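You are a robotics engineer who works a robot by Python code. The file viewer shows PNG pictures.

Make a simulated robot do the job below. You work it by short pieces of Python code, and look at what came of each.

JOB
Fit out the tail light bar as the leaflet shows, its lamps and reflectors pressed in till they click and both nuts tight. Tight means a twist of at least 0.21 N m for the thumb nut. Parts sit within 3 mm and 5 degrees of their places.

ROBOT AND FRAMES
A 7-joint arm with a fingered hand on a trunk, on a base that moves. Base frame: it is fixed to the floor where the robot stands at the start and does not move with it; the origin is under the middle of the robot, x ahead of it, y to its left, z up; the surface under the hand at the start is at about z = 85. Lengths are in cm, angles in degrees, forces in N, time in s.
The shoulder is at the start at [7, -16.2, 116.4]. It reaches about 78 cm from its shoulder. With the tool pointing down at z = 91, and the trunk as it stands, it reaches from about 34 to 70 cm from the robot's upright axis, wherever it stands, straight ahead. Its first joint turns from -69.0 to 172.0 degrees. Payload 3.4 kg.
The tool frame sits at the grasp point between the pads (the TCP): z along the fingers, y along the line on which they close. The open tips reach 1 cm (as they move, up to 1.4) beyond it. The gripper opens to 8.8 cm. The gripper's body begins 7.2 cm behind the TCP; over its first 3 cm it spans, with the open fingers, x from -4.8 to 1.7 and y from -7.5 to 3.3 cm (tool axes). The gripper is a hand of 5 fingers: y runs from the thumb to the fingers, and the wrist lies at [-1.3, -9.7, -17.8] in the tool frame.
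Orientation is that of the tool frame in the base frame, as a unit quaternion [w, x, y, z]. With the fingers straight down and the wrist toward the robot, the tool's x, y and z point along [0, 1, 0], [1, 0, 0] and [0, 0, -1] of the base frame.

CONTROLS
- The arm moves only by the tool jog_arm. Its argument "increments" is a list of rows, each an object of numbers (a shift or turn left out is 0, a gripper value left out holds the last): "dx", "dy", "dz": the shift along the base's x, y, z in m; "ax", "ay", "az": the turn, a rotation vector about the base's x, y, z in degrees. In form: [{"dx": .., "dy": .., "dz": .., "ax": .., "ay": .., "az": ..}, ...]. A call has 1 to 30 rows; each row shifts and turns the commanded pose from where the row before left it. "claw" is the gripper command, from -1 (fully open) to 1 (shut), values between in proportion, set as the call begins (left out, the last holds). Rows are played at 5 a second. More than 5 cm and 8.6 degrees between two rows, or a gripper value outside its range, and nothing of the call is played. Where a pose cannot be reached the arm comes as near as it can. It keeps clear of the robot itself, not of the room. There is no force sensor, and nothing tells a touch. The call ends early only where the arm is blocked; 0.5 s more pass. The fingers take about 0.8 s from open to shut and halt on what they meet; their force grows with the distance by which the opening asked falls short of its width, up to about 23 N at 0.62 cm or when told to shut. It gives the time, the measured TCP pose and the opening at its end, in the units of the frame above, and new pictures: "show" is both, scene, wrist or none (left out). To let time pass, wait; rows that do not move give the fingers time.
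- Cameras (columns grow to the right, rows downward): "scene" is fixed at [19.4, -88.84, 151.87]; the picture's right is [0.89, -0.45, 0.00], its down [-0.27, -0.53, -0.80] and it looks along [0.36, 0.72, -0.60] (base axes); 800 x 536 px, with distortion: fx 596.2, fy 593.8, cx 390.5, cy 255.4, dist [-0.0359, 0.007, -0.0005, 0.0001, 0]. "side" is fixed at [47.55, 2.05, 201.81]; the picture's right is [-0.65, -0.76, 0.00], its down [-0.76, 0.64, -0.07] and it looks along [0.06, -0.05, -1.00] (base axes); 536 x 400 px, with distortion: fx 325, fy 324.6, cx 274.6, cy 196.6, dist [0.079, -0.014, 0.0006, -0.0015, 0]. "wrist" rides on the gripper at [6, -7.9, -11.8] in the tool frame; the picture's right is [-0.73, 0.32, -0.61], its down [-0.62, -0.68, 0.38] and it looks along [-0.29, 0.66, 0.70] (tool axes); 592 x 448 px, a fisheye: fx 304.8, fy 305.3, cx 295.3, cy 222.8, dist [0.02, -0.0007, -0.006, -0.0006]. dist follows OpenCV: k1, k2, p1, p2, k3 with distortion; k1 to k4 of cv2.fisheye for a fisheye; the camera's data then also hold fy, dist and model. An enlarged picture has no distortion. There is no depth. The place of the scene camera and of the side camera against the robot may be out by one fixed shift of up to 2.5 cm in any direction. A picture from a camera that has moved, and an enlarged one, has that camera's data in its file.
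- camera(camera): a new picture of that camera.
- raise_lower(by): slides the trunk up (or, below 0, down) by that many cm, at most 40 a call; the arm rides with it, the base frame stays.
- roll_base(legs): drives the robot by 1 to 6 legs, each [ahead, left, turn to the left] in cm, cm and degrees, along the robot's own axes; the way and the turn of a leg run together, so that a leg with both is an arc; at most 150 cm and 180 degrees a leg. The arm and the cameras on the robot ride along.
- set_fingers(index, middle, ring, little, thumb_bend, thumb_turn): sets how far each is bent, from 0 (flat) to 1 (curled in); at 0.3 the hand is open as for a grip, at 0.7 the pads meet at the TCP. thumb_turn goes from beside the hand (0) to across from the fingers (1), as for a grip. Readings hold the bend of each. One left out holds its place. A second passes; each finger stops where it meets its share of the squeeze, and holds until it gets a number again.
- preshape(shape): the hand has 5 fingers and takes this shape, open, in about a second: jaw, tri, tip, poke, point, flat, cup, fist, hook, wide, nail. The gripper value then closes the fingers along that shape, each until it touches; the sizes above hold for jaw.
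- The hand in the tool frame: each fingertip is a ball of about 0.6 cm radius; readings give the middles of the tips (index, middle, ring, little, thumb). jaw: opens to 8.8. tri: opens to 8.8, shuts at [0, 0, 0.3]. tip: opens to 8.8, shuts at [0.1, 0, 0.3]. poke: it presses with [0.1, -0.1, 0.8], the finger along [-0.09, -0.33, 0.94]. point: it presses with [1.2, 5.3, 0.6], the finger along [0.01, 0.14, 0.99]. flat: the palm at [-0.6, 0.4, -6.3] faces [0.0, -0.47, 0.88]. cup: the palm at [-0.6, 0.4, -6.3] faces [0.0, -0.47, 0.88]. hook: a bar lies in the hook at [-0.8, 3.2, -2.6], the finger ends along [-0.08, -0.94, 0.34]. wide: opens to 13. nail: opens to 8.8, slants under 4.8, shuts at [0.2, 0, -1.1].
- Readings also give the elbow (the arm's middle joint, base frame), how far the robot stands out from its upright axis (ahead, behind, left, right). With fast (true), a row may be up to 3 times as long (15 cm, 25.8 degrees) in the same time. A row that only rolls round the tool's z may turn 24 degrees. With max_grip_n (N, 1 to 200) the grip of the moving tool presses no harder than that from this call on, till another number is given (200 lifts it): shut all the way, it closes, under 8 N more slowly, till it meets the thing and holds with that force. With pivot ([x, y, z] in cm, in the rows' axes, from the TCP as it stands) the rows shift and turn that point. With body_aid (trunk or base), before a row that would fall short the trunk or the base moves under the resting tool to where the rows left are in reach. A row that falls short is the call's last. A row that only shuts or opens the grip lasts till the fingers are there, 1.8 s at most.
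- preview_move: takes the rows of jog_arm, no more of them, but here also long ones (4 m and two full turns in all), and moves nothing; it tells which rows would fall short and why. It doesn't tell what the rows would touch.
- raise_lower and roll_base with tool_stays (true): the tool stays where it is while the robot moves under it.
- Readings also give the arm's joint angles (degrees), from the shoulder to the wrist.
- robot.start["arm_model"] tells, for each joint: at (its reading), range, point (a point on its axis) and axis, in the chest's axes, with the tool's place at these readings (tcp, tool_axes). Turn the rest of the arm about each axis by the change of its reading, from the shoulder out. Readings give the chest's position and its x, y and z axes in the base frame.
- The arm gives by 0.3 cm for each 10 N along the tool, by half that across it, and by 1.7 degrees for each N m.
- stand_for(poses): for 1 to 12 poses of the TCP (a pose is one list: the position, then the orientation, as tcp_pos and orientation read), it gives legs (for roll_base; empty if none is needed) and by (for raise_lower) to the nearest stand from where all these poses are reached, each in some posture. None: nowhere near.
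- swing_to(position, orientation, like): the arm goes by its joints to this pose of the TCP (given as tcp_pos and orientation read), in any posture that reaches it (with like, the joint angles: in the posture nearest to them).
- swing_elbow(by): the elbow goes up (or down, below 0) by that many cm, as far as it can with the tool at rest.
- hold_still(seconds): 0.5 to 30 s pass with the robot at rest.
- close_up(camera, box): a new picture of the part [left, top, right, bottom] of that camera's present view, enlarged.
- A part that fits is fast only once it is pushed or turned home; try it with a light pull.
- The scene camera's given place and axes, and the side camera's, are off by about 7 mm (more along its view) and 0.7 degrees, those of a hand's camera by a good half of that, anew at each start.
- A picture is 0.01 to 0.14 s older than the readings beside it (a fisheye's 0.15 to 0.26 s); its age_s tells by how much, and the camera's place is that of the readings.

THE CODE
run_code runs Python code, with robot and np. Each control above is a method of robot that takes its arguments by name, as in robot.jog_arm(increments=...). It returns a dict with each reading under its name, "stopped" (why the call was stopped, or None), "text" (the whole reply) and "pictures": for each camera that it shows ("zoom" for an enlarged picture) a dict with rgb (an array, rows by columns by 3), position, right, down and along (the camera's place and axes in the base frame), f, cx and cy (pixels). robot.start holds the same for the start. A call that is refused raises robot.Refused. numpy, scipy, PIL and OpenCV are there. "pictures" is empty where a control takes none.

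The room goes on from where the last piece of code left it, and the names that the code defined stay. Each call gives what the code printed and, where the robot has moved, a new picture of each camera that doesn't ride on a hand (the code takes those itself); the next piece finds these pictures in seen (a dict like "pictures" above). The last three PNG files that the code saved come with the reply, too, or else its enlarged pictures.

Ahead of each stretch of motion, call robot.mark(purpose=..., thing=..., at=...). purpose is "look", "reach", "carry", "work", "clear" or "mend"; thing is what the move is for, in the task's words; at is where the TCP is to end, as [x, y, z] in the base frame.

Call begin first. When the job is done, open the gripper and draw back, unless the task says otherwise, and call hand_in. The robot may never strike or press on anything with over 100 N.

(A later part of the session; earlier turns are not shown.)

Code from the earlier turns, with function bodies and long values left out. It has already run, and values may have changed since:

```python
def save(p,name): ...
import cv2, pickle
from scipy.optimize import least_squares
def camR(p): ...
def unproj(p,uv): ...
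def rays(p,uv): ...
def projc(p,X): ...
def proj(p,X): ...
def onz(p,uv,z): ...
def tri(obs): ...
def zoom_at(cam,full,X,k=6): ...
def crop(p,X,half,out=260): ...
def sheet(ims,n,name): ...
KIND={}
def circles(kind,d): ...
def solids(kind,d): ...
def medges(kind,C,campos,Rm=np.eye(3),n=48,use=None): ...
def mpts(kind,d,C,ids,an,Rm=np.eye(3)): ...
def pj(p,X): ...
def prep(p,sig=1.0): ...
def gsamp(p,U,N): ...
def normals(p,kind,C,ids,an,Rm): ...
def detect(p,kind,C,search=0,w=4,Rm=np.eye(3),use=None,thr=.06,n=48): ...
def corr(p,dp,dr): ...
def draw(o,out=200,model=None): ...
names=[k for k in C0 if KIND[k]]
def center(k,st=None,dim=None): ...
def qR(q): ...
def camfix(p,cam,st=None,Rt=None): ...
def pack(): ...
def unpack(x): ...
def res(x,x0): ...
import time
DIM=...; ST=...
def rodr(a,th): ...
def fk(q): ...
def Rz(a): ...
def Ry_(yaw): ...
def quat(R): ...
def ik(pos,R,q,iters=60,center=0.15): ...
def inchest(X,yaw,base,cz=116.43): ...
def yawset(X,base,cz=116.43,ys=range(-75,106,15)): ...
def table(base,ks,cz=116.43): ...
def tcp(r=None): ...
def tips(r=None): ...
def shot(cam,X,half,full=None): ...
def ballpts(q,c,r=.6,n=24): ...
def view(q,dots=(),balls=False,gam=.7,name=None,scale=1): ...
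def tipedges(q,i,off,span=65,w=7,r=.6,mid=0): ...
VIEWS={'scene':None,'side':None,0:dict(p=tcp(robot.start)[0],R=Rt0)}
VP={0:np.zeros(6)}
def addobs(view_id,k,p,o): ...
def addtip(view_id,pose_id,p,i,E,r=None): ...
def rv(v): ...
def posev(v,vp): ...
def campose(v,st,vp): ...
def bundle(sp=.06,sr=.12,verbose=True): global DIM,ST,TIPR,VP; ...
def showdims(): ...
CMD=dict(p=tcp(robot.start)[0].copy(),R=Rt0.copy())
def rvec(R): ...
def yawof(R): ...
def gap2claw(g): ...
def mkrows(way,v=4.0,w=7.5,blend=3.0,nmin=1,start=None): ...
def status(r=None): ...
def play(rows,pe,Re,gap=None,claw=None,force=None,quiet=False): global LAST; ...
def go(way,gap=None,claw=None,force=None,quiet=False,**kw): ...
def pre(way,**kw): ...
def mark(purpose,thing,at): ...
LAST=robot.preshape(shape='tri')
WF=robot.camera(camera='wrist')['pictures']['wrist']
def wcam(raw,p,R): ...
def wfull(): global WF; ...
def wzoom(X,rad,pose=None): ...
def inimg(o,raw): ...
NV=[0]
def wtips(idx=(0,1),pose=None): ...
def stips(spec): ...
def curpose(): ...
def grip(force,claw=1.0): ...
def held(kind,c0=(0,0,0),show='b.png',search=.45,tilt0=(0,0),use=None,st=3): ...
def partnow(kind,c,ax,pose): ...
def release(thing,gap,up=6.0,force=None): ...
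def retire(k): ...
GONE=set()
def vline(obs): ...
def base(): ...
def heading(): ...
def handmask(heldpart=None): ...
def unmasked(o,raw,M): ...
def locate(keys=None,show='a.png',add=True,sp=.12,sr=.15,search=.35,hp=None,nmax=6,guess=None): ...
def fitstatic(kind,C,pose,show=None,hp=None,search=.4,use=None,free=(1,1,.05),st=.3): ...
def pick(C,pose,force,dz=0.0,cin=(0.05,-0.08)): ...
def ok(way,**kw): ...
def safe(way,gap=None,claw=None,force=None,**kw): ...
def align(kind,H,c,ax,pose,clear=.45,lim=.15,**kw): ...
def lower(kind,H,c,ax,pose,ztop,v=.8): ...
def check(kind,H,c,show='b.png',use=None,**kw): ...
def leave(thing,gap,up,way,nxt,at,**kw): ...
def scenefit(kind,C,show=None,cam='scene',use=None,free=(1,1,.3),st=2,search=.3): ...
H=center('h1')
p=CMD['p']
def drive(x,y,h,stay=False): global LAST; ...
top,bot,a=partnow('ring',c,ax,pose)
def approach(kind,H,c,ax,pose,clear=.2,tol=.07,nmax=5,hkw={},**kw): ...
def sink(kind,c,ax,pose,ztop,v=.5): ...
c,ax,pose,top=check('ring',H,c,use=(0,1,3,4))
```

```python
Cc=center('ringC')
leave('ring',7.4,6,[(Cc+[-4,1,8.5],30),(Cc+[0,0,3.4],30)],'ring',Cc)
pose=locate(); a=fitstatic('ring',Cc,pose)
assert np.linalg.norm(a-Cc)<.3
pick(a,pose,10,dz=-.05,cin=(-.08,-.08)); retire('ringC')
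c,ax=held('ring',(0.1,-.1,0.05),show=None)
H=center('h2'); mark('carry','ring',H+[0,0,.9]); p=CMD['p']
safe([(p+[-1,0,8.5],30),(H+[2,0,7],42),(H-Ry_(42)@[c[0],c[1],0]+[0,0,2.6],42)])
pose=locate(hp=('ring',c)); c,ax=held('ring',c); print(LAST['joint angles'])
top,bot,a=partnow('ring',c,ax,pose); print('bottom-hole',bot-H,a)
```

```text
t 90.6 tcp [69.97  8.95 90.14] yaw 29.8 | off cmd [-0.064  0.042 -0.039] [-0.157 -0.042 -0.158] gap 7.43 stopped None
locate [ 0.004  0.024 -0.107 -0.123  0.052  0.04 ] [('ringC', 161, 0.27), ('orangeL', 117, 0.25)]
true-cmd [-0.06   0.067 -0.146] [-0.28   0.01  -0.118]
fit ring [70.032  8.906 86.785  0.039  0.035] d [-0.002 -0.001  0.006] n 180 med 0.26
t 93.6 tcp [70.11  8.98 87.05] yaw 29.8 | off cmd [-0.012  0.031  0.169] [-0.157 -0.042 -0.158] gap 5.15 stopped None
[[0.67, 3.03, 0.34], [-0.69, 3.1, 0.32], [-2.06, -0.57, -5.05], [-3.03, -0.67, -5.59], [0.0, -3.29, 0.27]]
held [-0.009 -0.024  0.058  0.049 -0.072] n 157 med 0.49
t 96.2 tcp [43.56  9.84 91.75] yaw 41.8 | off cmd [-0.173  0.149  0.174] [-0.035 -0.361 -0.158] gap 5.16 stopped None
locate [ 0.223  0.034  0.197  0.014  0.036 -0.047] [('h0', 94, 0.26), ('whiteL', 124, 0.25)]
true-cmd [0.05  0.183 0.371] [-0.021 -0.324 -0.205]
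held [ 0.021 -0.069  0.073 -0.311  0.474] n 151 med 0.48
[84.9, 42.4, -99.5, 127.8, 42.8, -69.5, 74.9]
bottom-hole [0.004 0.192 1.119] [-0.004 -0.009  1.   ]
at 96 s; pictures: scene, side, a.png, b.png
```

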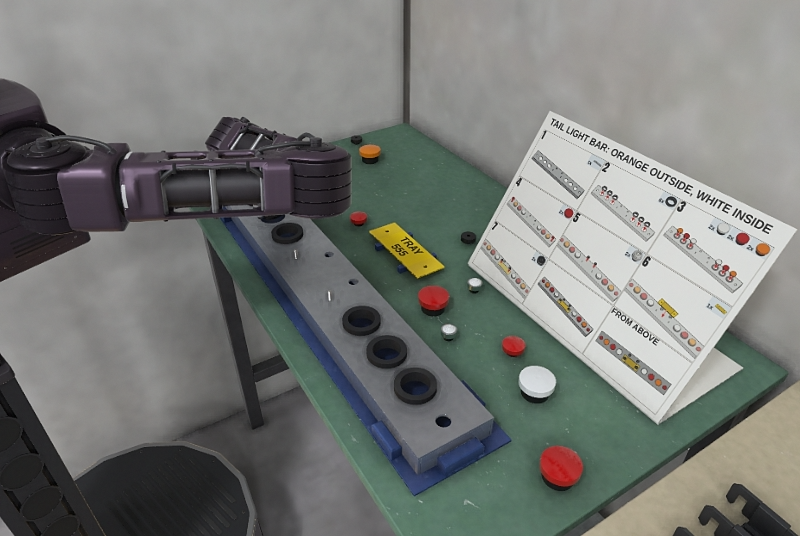

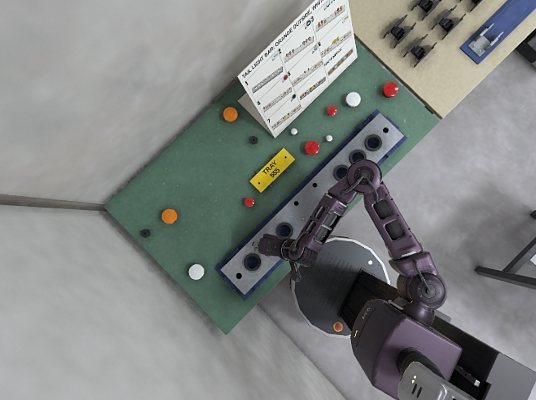

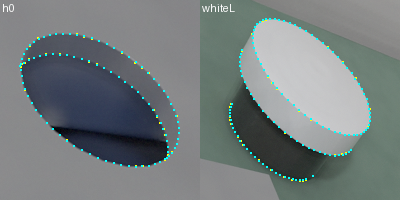

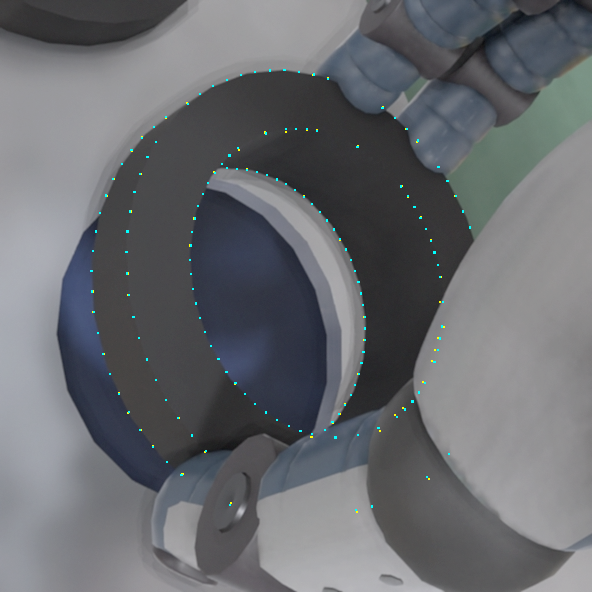

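```python
ZM={};USE={}
def center(k,st=None,dim=None):
    st=st or ST; dim=dim or DIM; kd=KIND[k]
    if k in ZM: return np.r_[st['xy'][k],st['zb']+ZM[k]]
    return np.r_[st['xy'][k], st['zb'] if kd[0]=='h' else st['zt']+dim[kd]['H']]
def addmark(k,kind,xy,dz,use):
    if k not in names: names.append(k)
    KIND[k]=kind; ST['xy'][k]=np.array(xy[:2],float); ZM[k]=dz; USE[k]=use
def fixedobs(k,cams=('scene','side'),show=None):
    ims=[]
    for cam in cams:
        q=shot(cam,center(k),DIM[KIND[k]]['R']+1); s=q['f']/np.linalg.norm(center(k)-q['position'])
        o=inimg(detect(q,KIND[k],center(k),search=int(.15*s),w=3,use=USE.get(k),n=64),q); addobs(cam,k,q,o); ims.append(draw(dict(o,p=q,k=k,cam=cam)))
    return ims
_hm=handmask
def handmask(heldpart=None):
    M=_hm(heldpart)
    if heldpart is not None and heldpart[0]=='ring':
        q=wcam(WF,np.zeros(3),np.eye(3)); d=DIM['ring']; a=np.linspace(0,6.28,30); c=heldpart[1]; B=[]
        for z in (0,d['H']):
            X=np.c_[(d['Ri']-.1)*np.cos(a),(d['Ri']-.1)*np.sin(a),np.full(30,z)]+c; m=np.zeros_like(M)
            cv2.fillConvexPoly(m,cv2.convexHull(projc(q,(X-q['position'])@q['Rm'].T).astype(np.int32)),1); B.append(m)
        M[(B[0]>0)&(B[1]>0)&(_hm(None)==0)]=0
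    return M
def locate(keys=None,show='a.png',add=True,sp=.15,sr=.2,search=.35,hp=None,nmax=6,guess=None,quiet=False):
    wfull(); p0,R0=tcp(); L=[]; M=handmask(hp); cp=wcam(WF,p0,R0)
    if keys is None: keys=sorted([k for k in names if k not in GONE and KIND[k]!='small'],key=lambda k:np.linalg.norm(center(k)-p0))
    for k in keys:
        C=center(k); d=DIM[KIND[k]]; a=np.linspace(0,6.28,24,endpoint=False); Y=(C+d['R']*np.c_[np.cos(a),np.sin(a),0*a]-cp['position'])@cp['Rm'].T
        if (Y[:,2]<.45*np.linalg.norm(Y,axis=1)).any() or np.linalg.norm(Y[0])>48: continue
        u=projc(WF,Y).round().astype(int); vis=(u[:,0]>3)&(u[:,0]<588)&(u[:,1]>3)&(u[:,1]<444); vis[vis]=M[u[vis,1],u[vis,0]]==0
        if vis.mean()<.2: continue
        raw=wzoom(C,d['R']+.4)
        if raw is not None: L.append([k,raw,None,vis.mean()])
        if len(L)>=nmax: break
    x=np.zeros(6) if guess is None else np.array(guess,float); ALL=L
    def f(x):
        r=[]
        for k,raw,o,_ in L:
            q=wcam(raw,p0+x[:3],rv(x[3:])@R0); r.append(((pj(q,mpts(KIND[k],DIM[KIND[k]],center(k),o['ids'],o['an']))-o['E'])*o['N']).sum(1))
        f.r=r; r=np.concatenate(r); return np.r_[r/(1+(r/f.sc)**2)**.4/2,x[:3]/sp,x[3:]/sr]
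    for it in range(4):
        L=[l for l in ALL if l[3]>.7] if it==0 else ALL
        L=L or ALL
        for l in L:
            q=wcam(l[1],p0+x[:3],rv(x[3:])@R0); C=center(l[0]); s=q['f']/(q['Rm']@(C-q['position']))[2]
            l[2]=unmasked(inimg(detect(q,KIND[l[0]],C,search=int(s*search) if it==0 else 0,w=(4,5,4,3)[it],n=64,use=USE.get(l[0])),l[1]),l[1],M)
        L=[l for l in L if len(l[2]['E'])>8]; f.sc=2 if it==0 else .8
        x=least_squares(f,x).x
    f(x); med=[float(np.median(np.abs(r))) for r in f.r]; print('locate',x[:3].round(2),[(l[0],len(r),round(m,2)) for l,r,m in zip(L,f.r,med)])
    p,R=p0+x[:3],rv(x[3:])@R0
    if add:
        NV[0]+=1; v=NV[0]; VIEWS[v]=dict(p=p0,R=R0); VP[v]=x
        for (k,raw,o,_),m in zip(L,med):
            if m<1.0: addobs(v,k,raw,o)
    if show:
        sheet([draw(dict(o,p=raw,k=k),200,model=pj(wcam(raw,p,R),mpts(KIND[k],DIM[KIND[k]],center(k),o['ids'],o['an']))) for k,raw,o,_ in L],len(L),show)
    print('true-cmd',p-CMD['p'],rvec(R@CMD['R'].T).round(1))
    return p,R
ims=[]
for i in (4,5,6):
    addmark('r%d'%i,'ring',center('h%d'%i),.9,(0,1,3,4)); ims+=fixedobs('r%d'%i)
addmark('r3','ring',center('h3'),.9,(0,1,3,4)); ims+=fixedobs('r3',('scene',))
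addmark('r1','ring',center('h1'),.9,(0,1,3,4)); ims+=fixedobs('r1',('side',))
sheet(ims,4,'c.png')
t0=time.time(); bundle(sp=.12,sr=.15); print(time.time()-t0); showdims()
for i in (1,3,4,5,6): print(i,center('r%d'%i)-center('h%d'%i))
pose=locate(hp=('ring',c)); c,ax=held('ring',c,show=None); H=center('h2')
top,bot,a=partnow('ring',c,ax,pose); print('bottom-hole',bot-H,a)
```

```text
rms 0.4000629410839146 tip res [ 0.056 -0.025  0.036 -0.025  0.004 -0.013  0.02  -0.039 -0.034  0.028 -0.049  0.042 -0.003] [0.583 0.613]
zt,zb 85.0291290019154 88.99825305477201 {'scene': array([ 1.185,  1.383, -1.147,  0.452,  0.386, -0.08 ]), 'side': array([ 1.056,  0.862, -1.336, -0.201, -0.16 , -0.135]), 'wrist': array([-0.011, -0.029, -0.457,  0.089, -0.495, -0.033])}
17 [-0.089  0.047  0.087  0.002 -0.065  0.001]
18 [ 0.103 -0.015  0.015 -0.014  0.048 -0.045]
19 [-0.006 -0.002  0.178 -0.044  0.064 -0.031]
20 [-0.077 -0.02  -0.134 -0.03   0.051 -0.026]
21 [-0.03  -0.043 -0.075 -0.068  0.062  0.009]
22 [ 0.226  0.009  0.243  0.055  0.034 -0.042]
60.46701169013977
ring {'R': 2.885, 't': 0.899, 'Ri': 2.032, 'R2': 2.291, 'H': 1.784}
lamp {'R': 2.494, 't': 1.005, 'R2': 1.927, 'H': 2.974}
refl {'R': 1.696, 't': 0.802, 'R2': 0.95, 'H': 1.875}
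small {'R': 1.239, 't': 0.897, 'R2': 0.755, 'H': 1.846}
nut {'R': 1.395, 't': 0.998, 'Ri': 0.321, 'R2': 0.807, 'H': 1.483}
hb {'R': 2.421, 't': 0.392}
hr {'R': 1.037, 't': 0.394}
hs {'R': 0.841, 't': 0.394}
1 [0.066 0.099 0.9  ]
3 [-0.101 -0.065  0.9  ]
4 [0.042 0.044 0.9  ]
5 [-0.046 -0.088  0.9  ]
6 [-0.062 -0.076  0.9  ]
locate [ 0.18 -0.05  0.34] [('h2', 57, 0.5), ('r1', 180, 0.51), ('r3', 175, 0.46), ('h0', 94, 0.5), ('whiteL', 124, 0.26)]
true-cmd [0.005 0.094 0.517] [-0.1 -0.3 -0.2]
held [ 0.031 -0.076  0.061 -0.274  0.357] n 147 med 0.31
bottom-hole [-0.058  0.104  1.249] [-0.004 -0.006  1.   ]
at 96 s; pictures: c.png, a.png
```

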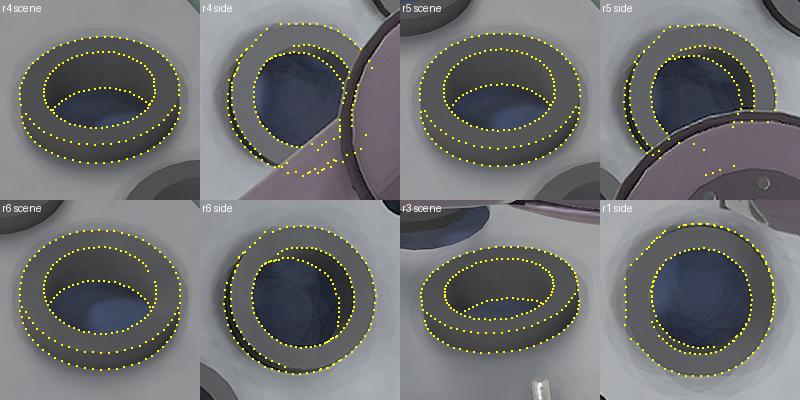

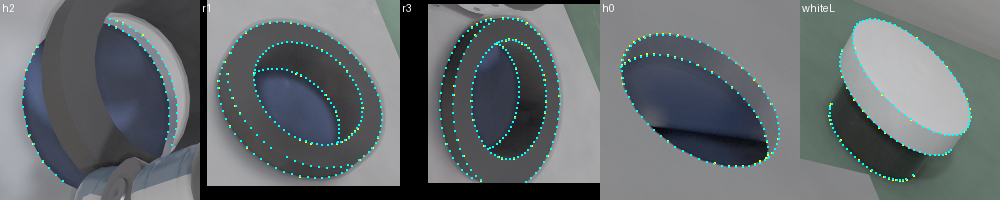

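```python
c,ax,pose=approach('ring',H,c,ax,pose,clear=.25)
sink('ring',c,ax,pose,H[2]+.93); GONE.add('h2')
c,ax,pose,top=check('ring',H,c,use=(0,1,3,4))
```

```text
locate [-0.02 -0.05 -0.01] [('r3', 173, 0.47), ('r1', 181, 0.49), ('h0', 92, 0.49), ('whiteL', 122, 0.25)]
true-cmd [-0.181 -0.042  0.181] [-0.1 -0.2 -0.2]
held [ 0.005 -0.077 -0.004  0.447  2.767] n 156 med 0.47
  >> bottom-hole [-0.237 -0.114 -0.02 ] [ 0.034 -0.03   0.999]
locate [-0.14 -0.03 -0.03] [('h2', 19, 0.73), ('r3', 171, 0.45), ('r1', 182, 0.47), ('h0', 92, 0.5), ('whiteL', 120, 0.24)]
true-cmd [-0.116 -0.128  0.024] [-0.1  0.  -0.2]
held [ 0.034 -0.083  0.063 -0.183  0.76 ] n 154 med 0.47
  >> bottom-hole [ 0.088 -0.103  0.024] [ 0.007 -0.01   1.   ]
locate [ 0.02 -0.2  -0.08] [('r1', 183, 0.48), ('r3', 171, 0.48), ('h0', 92, 0.49), ('whiteL', 122, 0.26)]
true-cmd [-0.064 -0.149  0.046] [-0.1 -0.1 -0.2]
held [ 0.016 -0.077  0.074 -0.21   0.717] n 154 med 0.31
  >> bottom-hole [ 0.074 -0.032  0.261] [ 0.004 -0.01   1.   ]
locate [-0.07 -0.17 -0.02] [('r1', 182, 0.48), ('r3', 171, 0.46), ('h0', 91, 0.5), ('whiteL', 122, 0.25)]
true-cmd [-0.062 -0.151  0.111] [-0.1 -0.1 -0.2]
held [ 0.018 -0.093  0.046 -0.153  0.775] n 159 med 0.47
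  >> bottom-hole [-0.015 -0.012  0.355] [ 0.005 -0.01   1.   ]
t 101.6 tcp [43.79  9.89 90.01] yaw 41.8 | off cmd [-0.075  0.054  0.147] [-0.151 -0.058 -0.158] gap 5.11 stopped None
locate [-0.08 -0.12  0.04] [('r1', 179, 0.5), ('r3', 172, 0.48), ('h0', 92, 0.26), ('whiteL', 119, 0.25)]
true-cmd [-0.154 -0.063  0.19 ] [-0.2 -0.1 -0.2]
held [-0.01  -0.085  0.038 -0.027  1.191] n 164 med 0.46
top-hole [-0.071  0.045  1.016] [ 0.012 -0.013  1.   ]
at 102 s; pictures: scene, side, b.png
```

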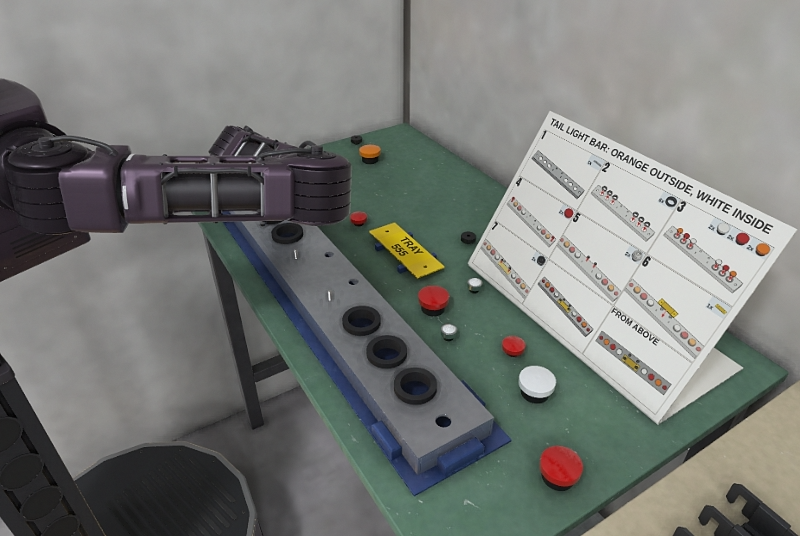

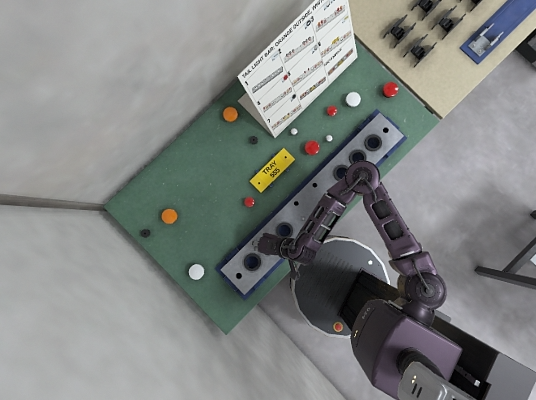

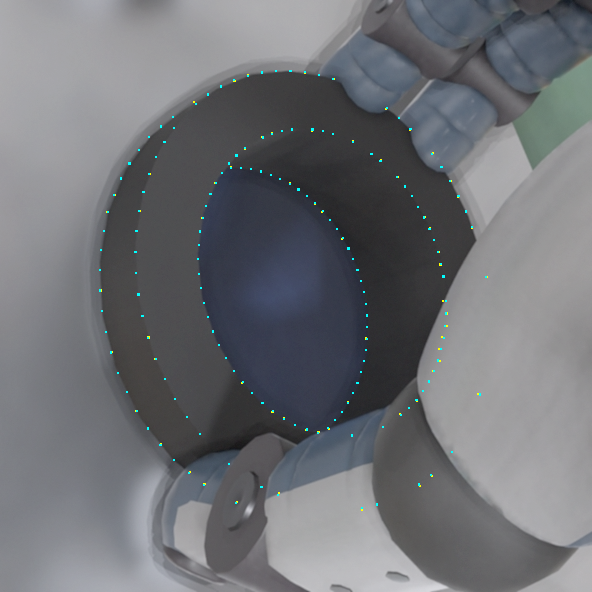

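```python
import inspect
_mk=mkrows
def mkrows(way,v=4.0,w=7.5,**kw):
    rows,pe,Re=_mk(way,v=v,w=w,**kw)
    l=rows[-1]; s=np.linalg.norm([l['dx'],l['dy'],l['dz']])*100
    if s>.35:   # split the last step so the arm comes to rest softly
        rows=rows[:-1]+[{k:x*f for k,x in l.items()} for f in (.72,.28)]
    return rows,pe,Re
Wl=center('whiteL')
leave('ring',6.6,6,[(Wl+[-2,-4,8],40),(Wl+[0,0,3.4],38)],'white lamp',Wl)
addmark('r2','ring',center('h2'),.9,(0,1,3,4)); GONE.add('r2')
pose=locate(); a=fitstatic('lamp',Wl,pose,'b.png'); print(LAST['fingertips'])
```

```text
t 107.0 tcp [52.9  33.88 91.41] yaw 38.0 | off cmd [-0.111  0.052  0.007] [0.05  0.103 0.049] gap 6.72 stopped None
locate [-0.02 -0.09 -0.04] [('whiteL', 92, 0.25)]
true-cmd [-0.134 -0.036 -0.029] [0.  0.1 0. ]
fit lamp [53.014 33.832 87.997 -0.007  0.059] d [ 0.003  0.004 -0.006] n 102 med 0.25
[[0.62, 3.89, 0.25], [-0.73, 3.89, 0.33], [-2.05, -0.64, -4.6], [-3.2, -0.66, -5.15], [0.05, -4.05, 0.28]]
at 107 s; pictures: scene, side, a.png, b.png
```

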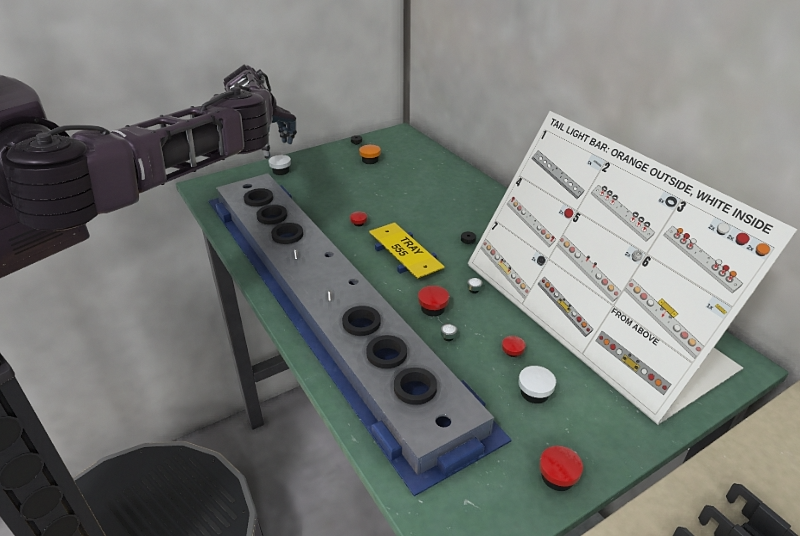

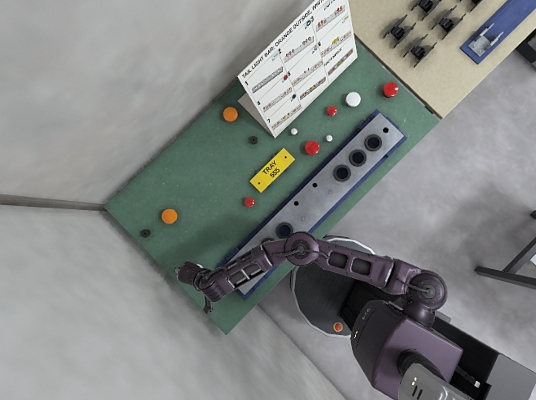

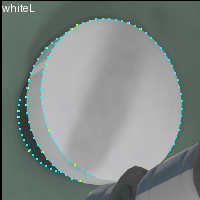

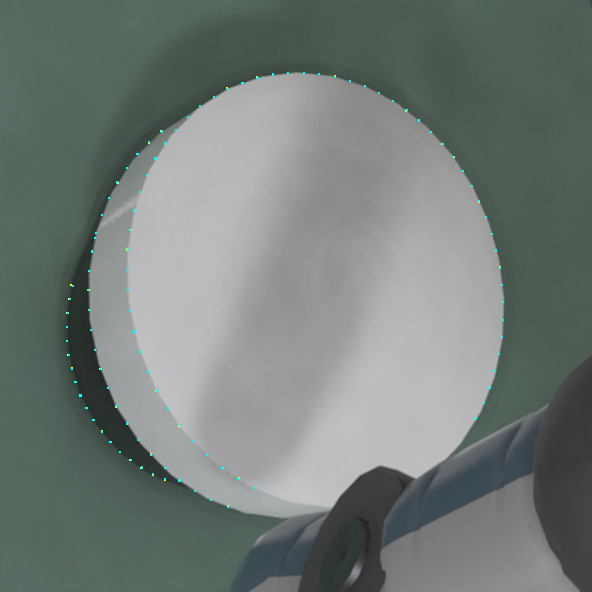

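```python
for k in ('r1','r2','r3'):
    x=scenefit('ring',center(k),use=(0,1,3,4),free=(.3,.3,.005),st=.2); 
    if k=='r2': ST['xy'][k]=x[:2]
    fixedobs(k,('scene',))
GONE.discard('r2')
pick(a,pose,15,dz=-.03,cin=(-.03,-.08)); retire('whiteL')
c,ax=held('lamp',(0.0,-.1,0.0),show=None)
H=center('r3'); mark('carry','white lamp',H+[0,0,1]); p=CMD['p']
safe([(p+[0,0,9],38),(H+[.5,2,8],42),(H-Ry_(42)@[c[0],c[1],0]+[0,0,3.9],42)])
pose=locate(hp=('lamp',c)); c,ax=held('lamp',c); print(LAST['joint angles'])
top,bot,a=partnow('lamp',c,ax,pose); print('bottom-hole',bot-H,a)
```

```text
scene ring [43.239 17.212 89.898 -0.024 -0.005] d [ 0.    -0.023 -0.   ] med 0.24
scene ring [43.658  9.71  89.898  0.003 -0.015] d [-0.068  0.046  0.   ] med 0.24
scene ring [44.184  2.138 89.898 -0.037  0.008] d [ 0.002  0.008 -0.   ] med 0.25
t 110.3 tcp [53.26 33.95 87.97] yaw 38.0 | off cmd [ 0.068  0.009 -0.026] [0.05  0.103 0.049] gap 4.11 stopped None
[[0.79, 2.57, 0.31], [-0.64, 2.49, 0.32], [-2.07, -0.64, -5.03], [-3.06, -0.74, -5.57], [-0.05, -3.03, 0.27]]
held [ 0.048 -0.103 -0.143 -0.084 -0.004] n 91 med 0.45
t 114.2 tcp [44.21  2.09 93.72] yaw 42.1 | off cmd [-0.081 -0.074 -0.078] [-0.209  0.093  0.098] gap 3.98 stopped None
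locate [-0.04 -0.05  0.03] [('r3', 77, 0.49), ('r2', 181, 0.49), ('sL', 90, 0.27), ('r1', 179, 0.26), ('h0', 92, 0.26)]
true-cmd [-0.122 -0.123 -0.046] [-0.2  0.   0.1]
held [ 0.07  -0.136 -0.14   0.216  0.424] n 98 med 0.38
[84.8, 59.3, -96.3, 135.1, 47.5, -65.5, 64.4]
bottom-hole [-0.186 -0.131  1.021] [0.008 0.001 1.   ]
at 114 s; pictures: scene, side, a.png, b.png
```

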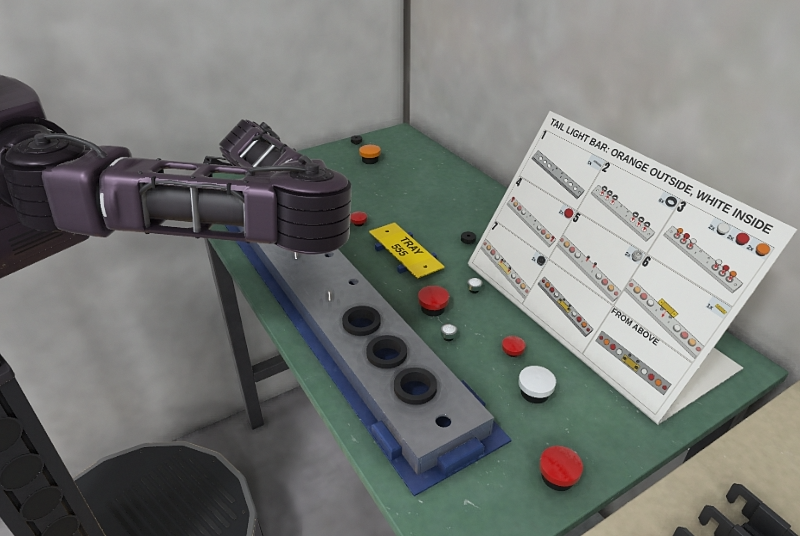

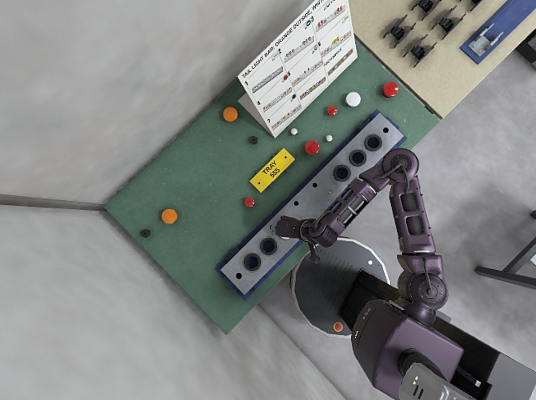

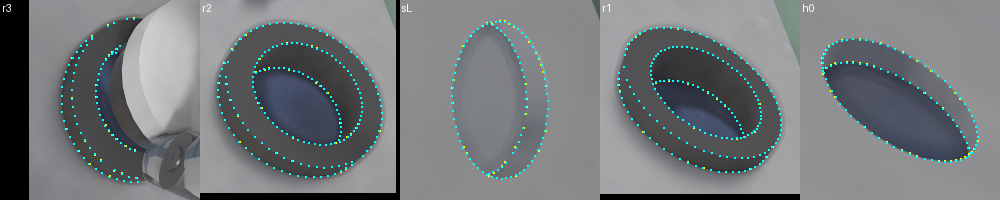

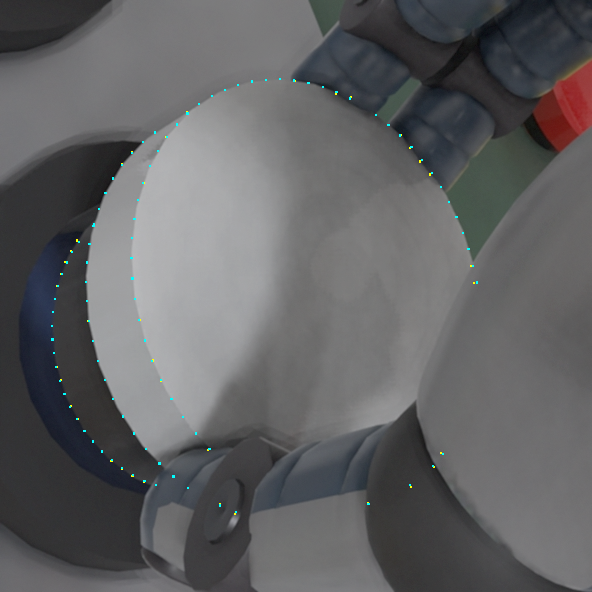

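```python
c,ax,pose=approach('lamp',H,c,ax,pose,clear=.3)
sink('lamp',c,ax,pose,H[2]+1.55,v=.7)
c,ax,pose,top=check('lamp',H,c,use=(0,1))
```

```text
locate [-0.07 -0.12 -0.  ] [('r3', 71, 0.5), ('r2', 181, 0.25), ('sL', 86, 0.25), ('r1', 180, 0.26), ('h0', 92, 0.26)]
true-cmd [-0.046 -0.034  0.031] [-0.3  0.1  0.1]
held [ 0.07  -0.131 -0.133  0.189  0.426] n 97 med 0.41
  >> bottom-hole [0.077 0.091 0.37 ] [0.009 0.001 1.   ]
locate [ 0.02  0.11 -0.01] [('r3', 71, 0.5), ('r2', 183, 0.26), ('sL', 87, 0.27), ('r1', 179, 0.5), ('h0', 92, 0.25)]
true-cmd [ 0.031  0.045 -0.038] [-0.2  0.1  0.1]
held [ 0.07  -0.131 -0.134  0.218  0.399] n 97 med 0.47
  >> bottom-hole [0.079 0.079 0.302] [0.009 0.001 1.   ]
locate [-0.    0.13  0.08] [('r3', 69, 0.72), ('r2', 182, 0.27), ('sL', 90, 0.26), ('r1', 179, 0.26), ('h0', 92, 0.26)]
true-cmd [ 0.067 -0.003  0.007] [-0.2  0.1  0.1]
held [ 0.063 -0.114 -0.104 -0.034  0.666] n 100 med 0.45
  >> bottom-hole [ 0.054 -0.022  0.317] [ 0.009 -0.005  1.   ]
t 117.8 tcp [44.32  2.1  91.35] yaw 42.1 | off cmd [-0.001 -0.025  0.013] [-0.209  0.093  0.098] gap 3.98 stopped None
locate [ 0.03 -0.03  0.17] [('r3', 39, 1.51), ('r2', 180, 0.48), ('sL', 92, 0.25), ('r1', 179, 0.26), ('h0', 91, 0.25)]
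true-cmd [ 0.029 -0.056  0.179] [-0.2  0.   0. ]
held [ 0.078 -0.135 -0.142  0.347  0.48 ] n 73 med 0.34
top-hole [ 0.016 -0.094  1.76 ] [0.01  0.002 1.   ]
at 118 s; pictures: scene, side, b.png
```

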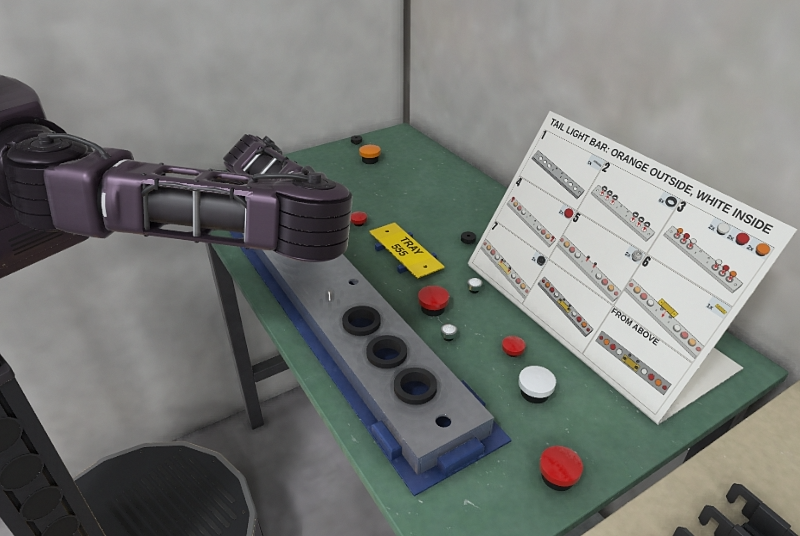

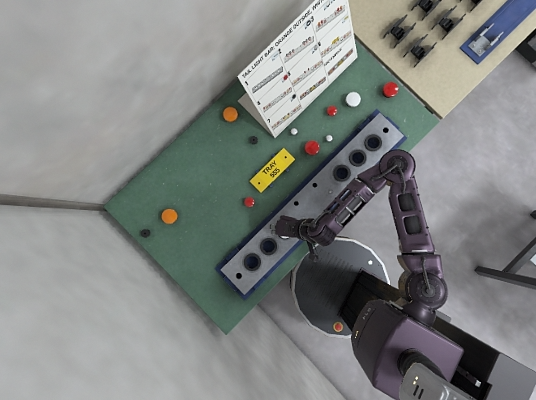

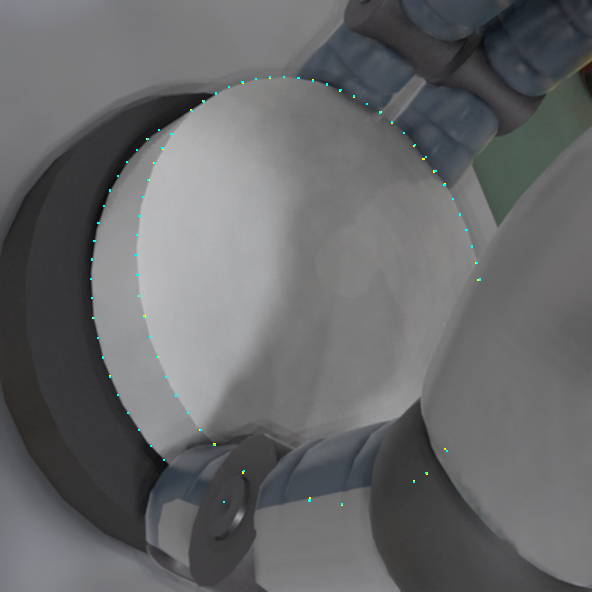

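```python
GONE.add('r3'); mark('work','white lamp',H+[0,0,.9])
go([(CMD['p']+[0,0.03,-.8],None)],v=.3,force=23,claw=1.0); print(LAST['fingertips'])
c,ax,pose,top=check('lamp',H,c,use=(0,1))
```

```text
t 119.0 tcp [44.45  2.26 90.79] yaw 42.1 | off cmd [0.129 0.105 0.253] [-0.093 -0.209  0.098] gap 3.77 stopped None
[[0.58, 2.55, 0.35], [-0.64, 2.49, 0.32], [-2.11, -0.37, -5.51], [-3.11, -0.45, -5.84], [-0.02, -2.9, 0.26]]
locate [-0.11 -0.06  0.03] [('r2', 180, 0.28), ('sL', 92, 0.26), ('r1', 179, 0.31), ('h0', 90, 0.27)]
true-cmd [0.021 0.043 0.284] [-0.2 -0.2  0. ]
held [ 0.062 -0.113 -0.159  0.    -0.13 ] n 71 med 0.31
top-hole [0.034 0.038 1.08 ] [-0.005  0.005  1.   ]
at 119 s; pictures: scene, side, b.png
```

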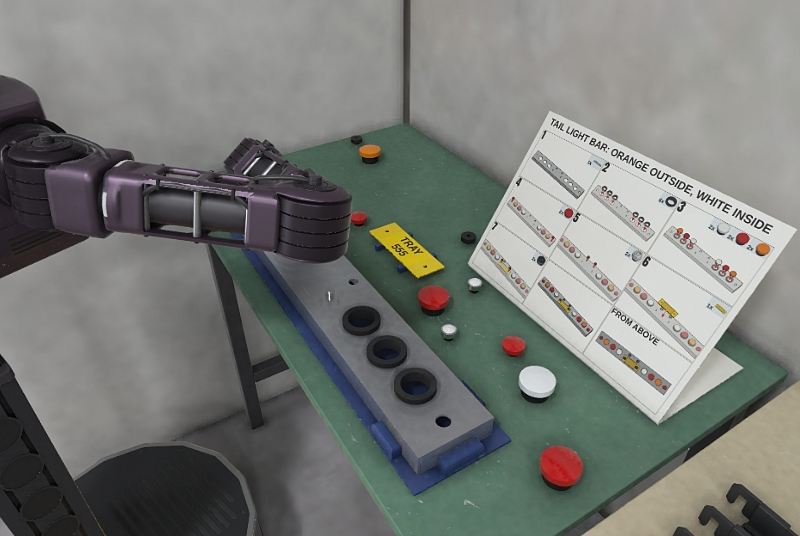

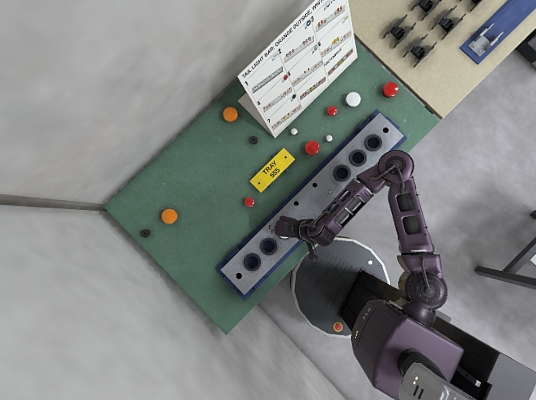

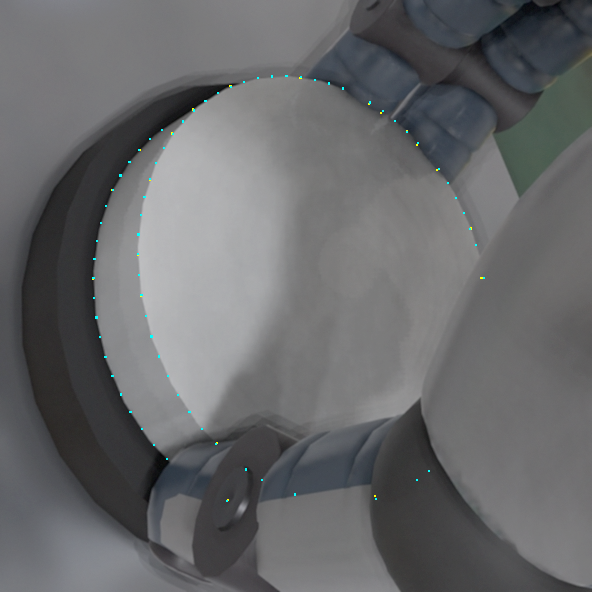

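```python
go([(CMD['p']+[0,0,-.45],None)],v=.3); print(LAST['fingertips'])
c,ax,pose,top=check('lamp',H,c,use=(0,1),show='a.png')
go([(CMD['p']+[0,0,1.0],None)],v=.4); print(LAST['fingertips'])
c,ax,pose,top=check('lamp',H,c,use=(0,1))
```

```text
t 119.9 tcp [44.43  2.25 90.74] yaw 42.1 | off cmd [0.109 0.095 0.653] [ 0.128 -0.558  0.098] gap 3.74 stopped None
[[0.58, 2.55, 0.35], [-0.73, 2.49, 0.2], [-2.11, -0.37, -5.51], [-3.11, -0.45, -5.84], [-0.02, -2.9, 0.26]]
locate [-0.03 -0.02 -0.  ] [('r2', 179, 0.49), ('sL', 91, 0.26), ('r1', 178, 0.26), ('h0', 90, 0.25)]
true-cmd [0.079 0.077 0.653] [ 0.  -0.5  0.1]
held [ 0.05  -0.118 -0.189  0.376  0.237] n 69 med 0.27
top-hole [0.095 0.06  1.029] [-0.001  0.001  1.   ]
t 121.2 tcp [44.42  2.21 90.83] yaw 42.0 | off cmd [ 0.099  0.055 -0.257] [-0.372  0.291 -0.006] gap 3.72 stopped None
[[0.58, 2.55, 0.35], [-0.65, 2.54, 0.33], [-2.11, -0.37, -5.51], [-3.11, -0.45, -5.84], [-0.02, -2.9, 0.26]]
locate [-0.02  0.   -0.02] [('r2', 182, 0.5), ('sL', 91, 0.25), ('r1', 176, 0.5), ('h0', 90, 0.38)]
true-cmd [ 0.08   0.058 -0.28 ] [-0.2  0.1  0. ]
held [ 0.067 -0.109 -0.144 -0.159  0.13 ] n 72 med 0.37
top-hole [0.093 0.06  1.052] [0. 0. 1.]
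at 121 s; pictures: scene, side, a.png, b.png
```

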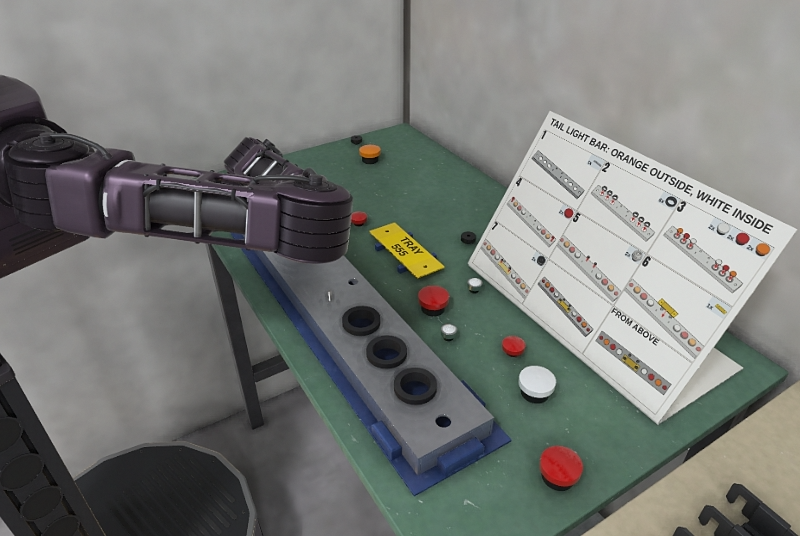

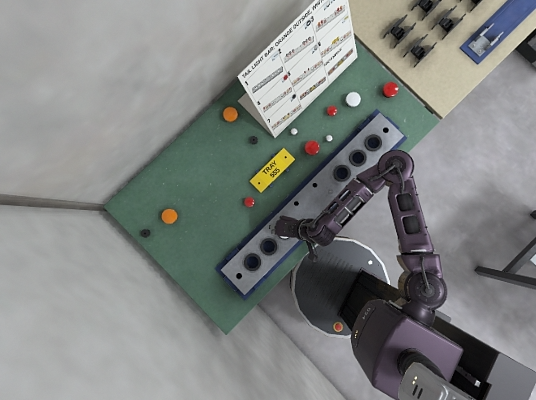

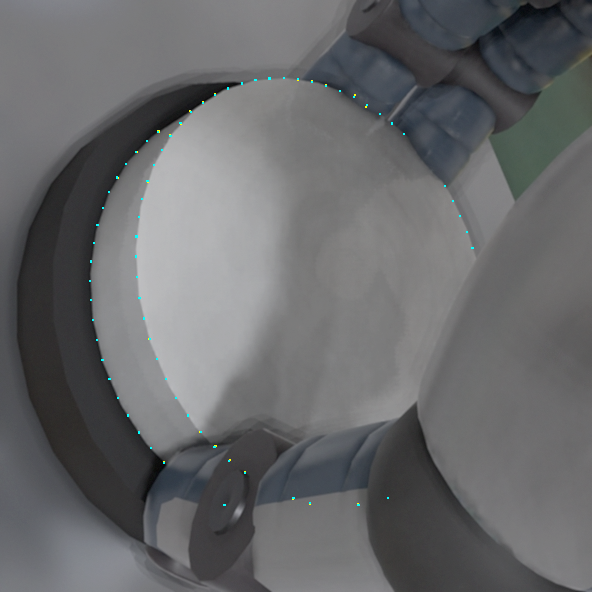

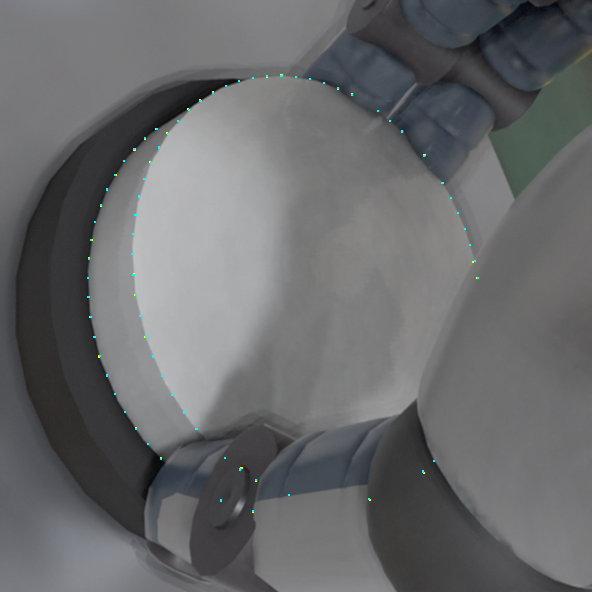

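```python
addmark('l3','lamp',center('h3'),1.92,(0,1))
def fetch(prev,gap,up,via,k,yaw,thing,force,dz=0.,hover=3.2,cin=(-.03,-.08)):
    C=center(k); kind=KIND[k]
    leave(prev,gap,up,via+[(C+[0,0,hover],yaw)],thing,C)
    pose=locate(show=None); a=fitstatic(kind,C,pose); assert np.linalg.norm(a-C)<.3
    pick(a,pose,force,dz=dz,cin=cin); retire(k)
    return held(kind,(0.0,-.1,0.0),show=None)
def bring(kind,thing,H,c,via,yaw,clear=.9,E=(0,0,0),up=9):
    mark('carry',thing,H+[0,0,DIM[kind]['t']]); p=CMD['p']
    safe([(p+[0,0,up],None)]+via+[(H-np.array(E)-Ry_(yaw)@np.array(c)+[0,0,DIM[kind]['H']+clear],yaw)])
    pose=locate(hp=(kind,c)); c,ax=held(kind,c); print(LAST['joint angles'])
    top,bot,a=partnow(kind,c,ax,pose); print('bottom-hole',bot-H,a); return c,ax,pose
Rm_=center('redM')
c,ax=fetch('white lamp',6.6,5,[(Rm_+[-3,5,8],30)],'redM',28,'red lamp',15,dz=.08)
H=center('r2')
c,ax,pose=bring('lamp','red lamp',H,c,[(H+[2,-3,8],42)],42,E=(-.05,0,0))
```

```text
t 125.5 tcp [ 59.77 -24.1   91.3 ] yaw 28.2 | off cmd [-0.176  0.012  0.097] [0.079 0.354 0.151] gap 6.58 stopped None
locate [0.04 0.11 0.09] [('redM', 89, 0.42), ('sR', 51, 1.54), ('reflR', 122, 0.28), ('nutR', 169, 0.32), ('orangeR', 123, 0.31)]
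true-cmd [-0.132  0.125  0.189] [0.  0.3 0.1]
fit lamp [ 59.945 -24.111  88.013  -0.02    0.068] d [-0.002  0.001  0.01 ] n 101 med 0.25
t 128.6 tcp [ 60.19 -24.23  87.89] yaw 28.2 | off cmd [ 0.057 -0.057 -0.013] [0.079 0.354 0.151] gap 4.14 stopped None
[[0.69, 2.9, 0.3], [-0.75, 2.74, 0.36], [-2.02, -0.59, -5.02], [-3.0, -0.65, -5.53], [-0.01, -2.72, 0.27]]
held [ 0.207  0.105 -0.084 -0.219 -0.02 ] n 101 med 0.47
t 132.3 tcp [43.63  9.75 93.63] yaw 41.9 | off cmd [-0.139  0.264 -0.058] [ 0.047  0.105 -0.053] gap 4.08 stopped None
locate [ 0.11 -0.17  0.04] [('r2', 72, 0.52), ('l3', 91, 0.23), ('r1', 182, 0.5), ('h0', 93, 0.27)]
true-cmd [-0.031  0.095 -0.014] [ 0.   0.  -0.2]
held [ 0.232  0.078 -0.091 -0.383  0.744] n 96 med 0.47
[85.5, 43.4, -95.9, 128.5, 46.7, -71.1, 72.5]
bottom-hole [-0.031  0.14   0.894] [ 0.005 -0.015  1.   ]
at 132 s; pictures: scene, side, a.png, b.png
```

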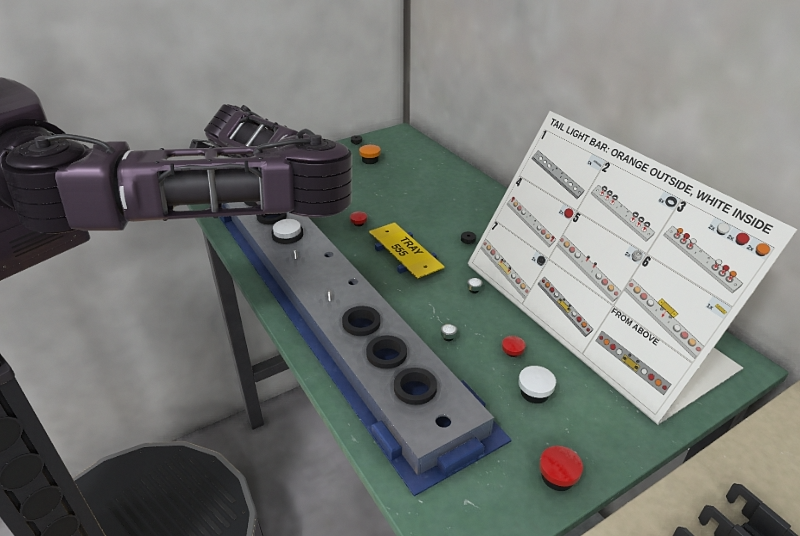

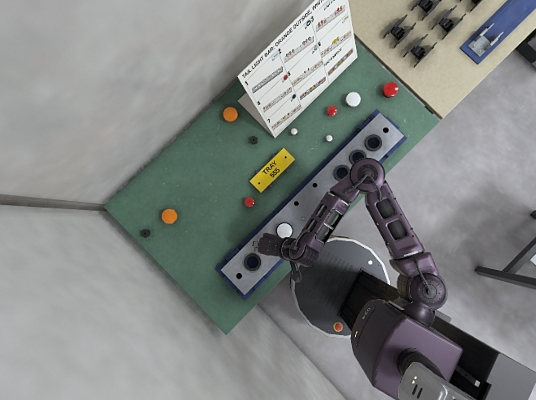

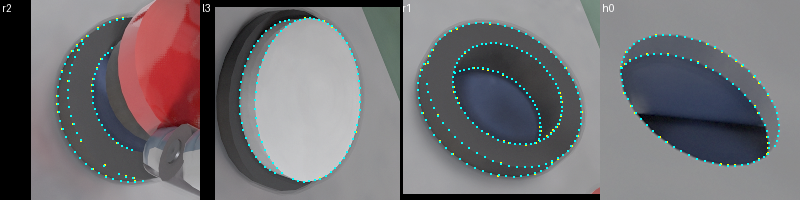

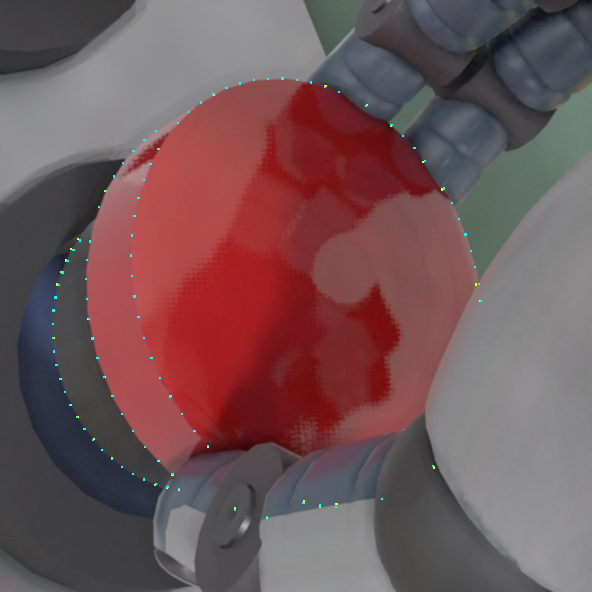

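```python
def fit_in(kind,thing,H,Hc,c,ax,pose,ring=None,over=.6,pull=.25,tol=.075,enter=.5,seat=None,clear=.3):
    d=DIM[kind]; seat=d['t']+.03 if seat is None else seat; uu=(0,1)
    c,ax,pose=approach(kind,H,c,ax,pose,clear=clear,tol=tol)
    if ring: GONE.add(ring)
    sink(kind,c,ax,pose,H[2]+d['H']-enter,v=.6)
    c,ax,pose,top=check(kind,H,c,use=uu,show='a.png')
    if top[2]-H[2]>d['H']-.17: print('NOT ENTERED'); return c,ax,pose,False
    return press(kind,thing,H,Hc,c,ax,pose,top,over,pull,seat)
def press(kind,thing,H,Hc,c,ax,pose,top,over,pull,seat):
    mark('work',thing,H+[0,0,seat]); uu=(0,1)
    e=pose[0][2]-CMD['p'][2]; free=min(max(e,-.1),.15)
    zn=H[2]+seat-(top[2]-pose[0][2])-free       # command at which the part just sits
    dxy=np.clip(Hc[:2]-top[:2],-.12,.12); p=CMD['p']
    go([([p[0]+dxy[0],p[1]+dxy[1],zn+.3],None),([p[0]+dxy[0],p[1]+dxy[1],zn-over],None)],v=.55,force=23,claw=1.0,blend=.1)
    c,ax,pose,top=check(kind,Hc,c,use=uu,show='a.png'); z1=top[2]; zt=pose[0][2]
    if z1-H[2]>seat+.12: print('NOT HOME'); return c,ax,pose,False
    go([([CMD['p'][0],CMD['p'][1],zt+.08+pull],None)],v=.45)
    c,ax,pose,top=check(kind,Hc,c,use=uu); good=top[2]-z1<.08 and pose[0][2]-CMD['p'][2]<-.12
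    print('HOLDS' if good else 'LOOSE?',round(top[2]-z1,3)); return c,ax,pose,good
c,ax,pose,good=fit_in('lamp','red lamp',H,center('h2')+[0,0,.9],c,ax,pose,'r2')
```

```text
locate [-0.04 -0.04  0.05] [('r2', 71, 0.5), ('l3', 92, 0.24), ('r1', 181, 0.49), ('h0', 93, 0.27)]
true-cmd [-0.029  0.046  0.055] [ 0.1  0.  -0.2]
held [ 0.23   0.083 -0.084 -0.372  0.738] n 93 med 0.44
  >> bottom-hole [ 0.007 -0.047  0.362] [ 0.005 -0.015  1.   ]
t 134.4 tcp [43.72  9.5  92.11] yaw 41.9 | off cmd [-0.08   0.154 -0.123] [ 0.047  0.105 -0.053] gap 4.08 stopped None
locate [ 0.06 -0.14  0.18] [('l3', 92, 0.24), ('r1', 180, 0.49), ('h0', 94, 0.25)]
true-cmd [-0.018  0.016  0.055] [ 0.   0.  -0.2]
held [ 0.236  0.073 -0.096 -0.281  0.789] n 74 med 0.41
top-hole [ 0.02  -0.123  2.486] [ 0.006 -0.014  1.   ]
t 135.8 tcp [43.77  9.35 90.82] yaw 42.1 | off cmd [-0.077 -0.074  0.638] [ 0.325 -0.396  0.098] gap 3.73 stopped None
locate [ 0.05  0.09 -0.01] [('l3', 91, 0.23), ('r1', 180, 0.48), ('h0', 92, 0.26)]
true-cmd [-0.027  0.02   0.625] [ 0.3 -0.4 -0.1]
held [ 0.213  0.131 -0.054  0.18  -0.192] n 76 med 0.36
top-hole [0.049 0.025 0.963] [-0.006 -0.     1.   ]
t 137.1 tcp [43.9   9.6  90.89] yaw 41.7 | off cmd [ 0.053  0.176 -0.247] [-0.011  0.256 -0.262] gap 3.71 stopped None
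locate [-0.04 -0.16 -0.03] [('l3', 90, 0.24), ('r1', 182, 0.49), ('h0', 92, 0.49)]
true-cmd [ 0.01   0.02  -0.276] [-0.1  0.2 -0.3]
held [ 0.266  0.068 -0.056 -0.081  0.001] n 71 med 0.31
top-hole [0.005 0.023 1.018] [0.002 0.001 1.   ]
HOLDS 0.055
at 137 s; pictures: scene, side, a.png, b.png
```

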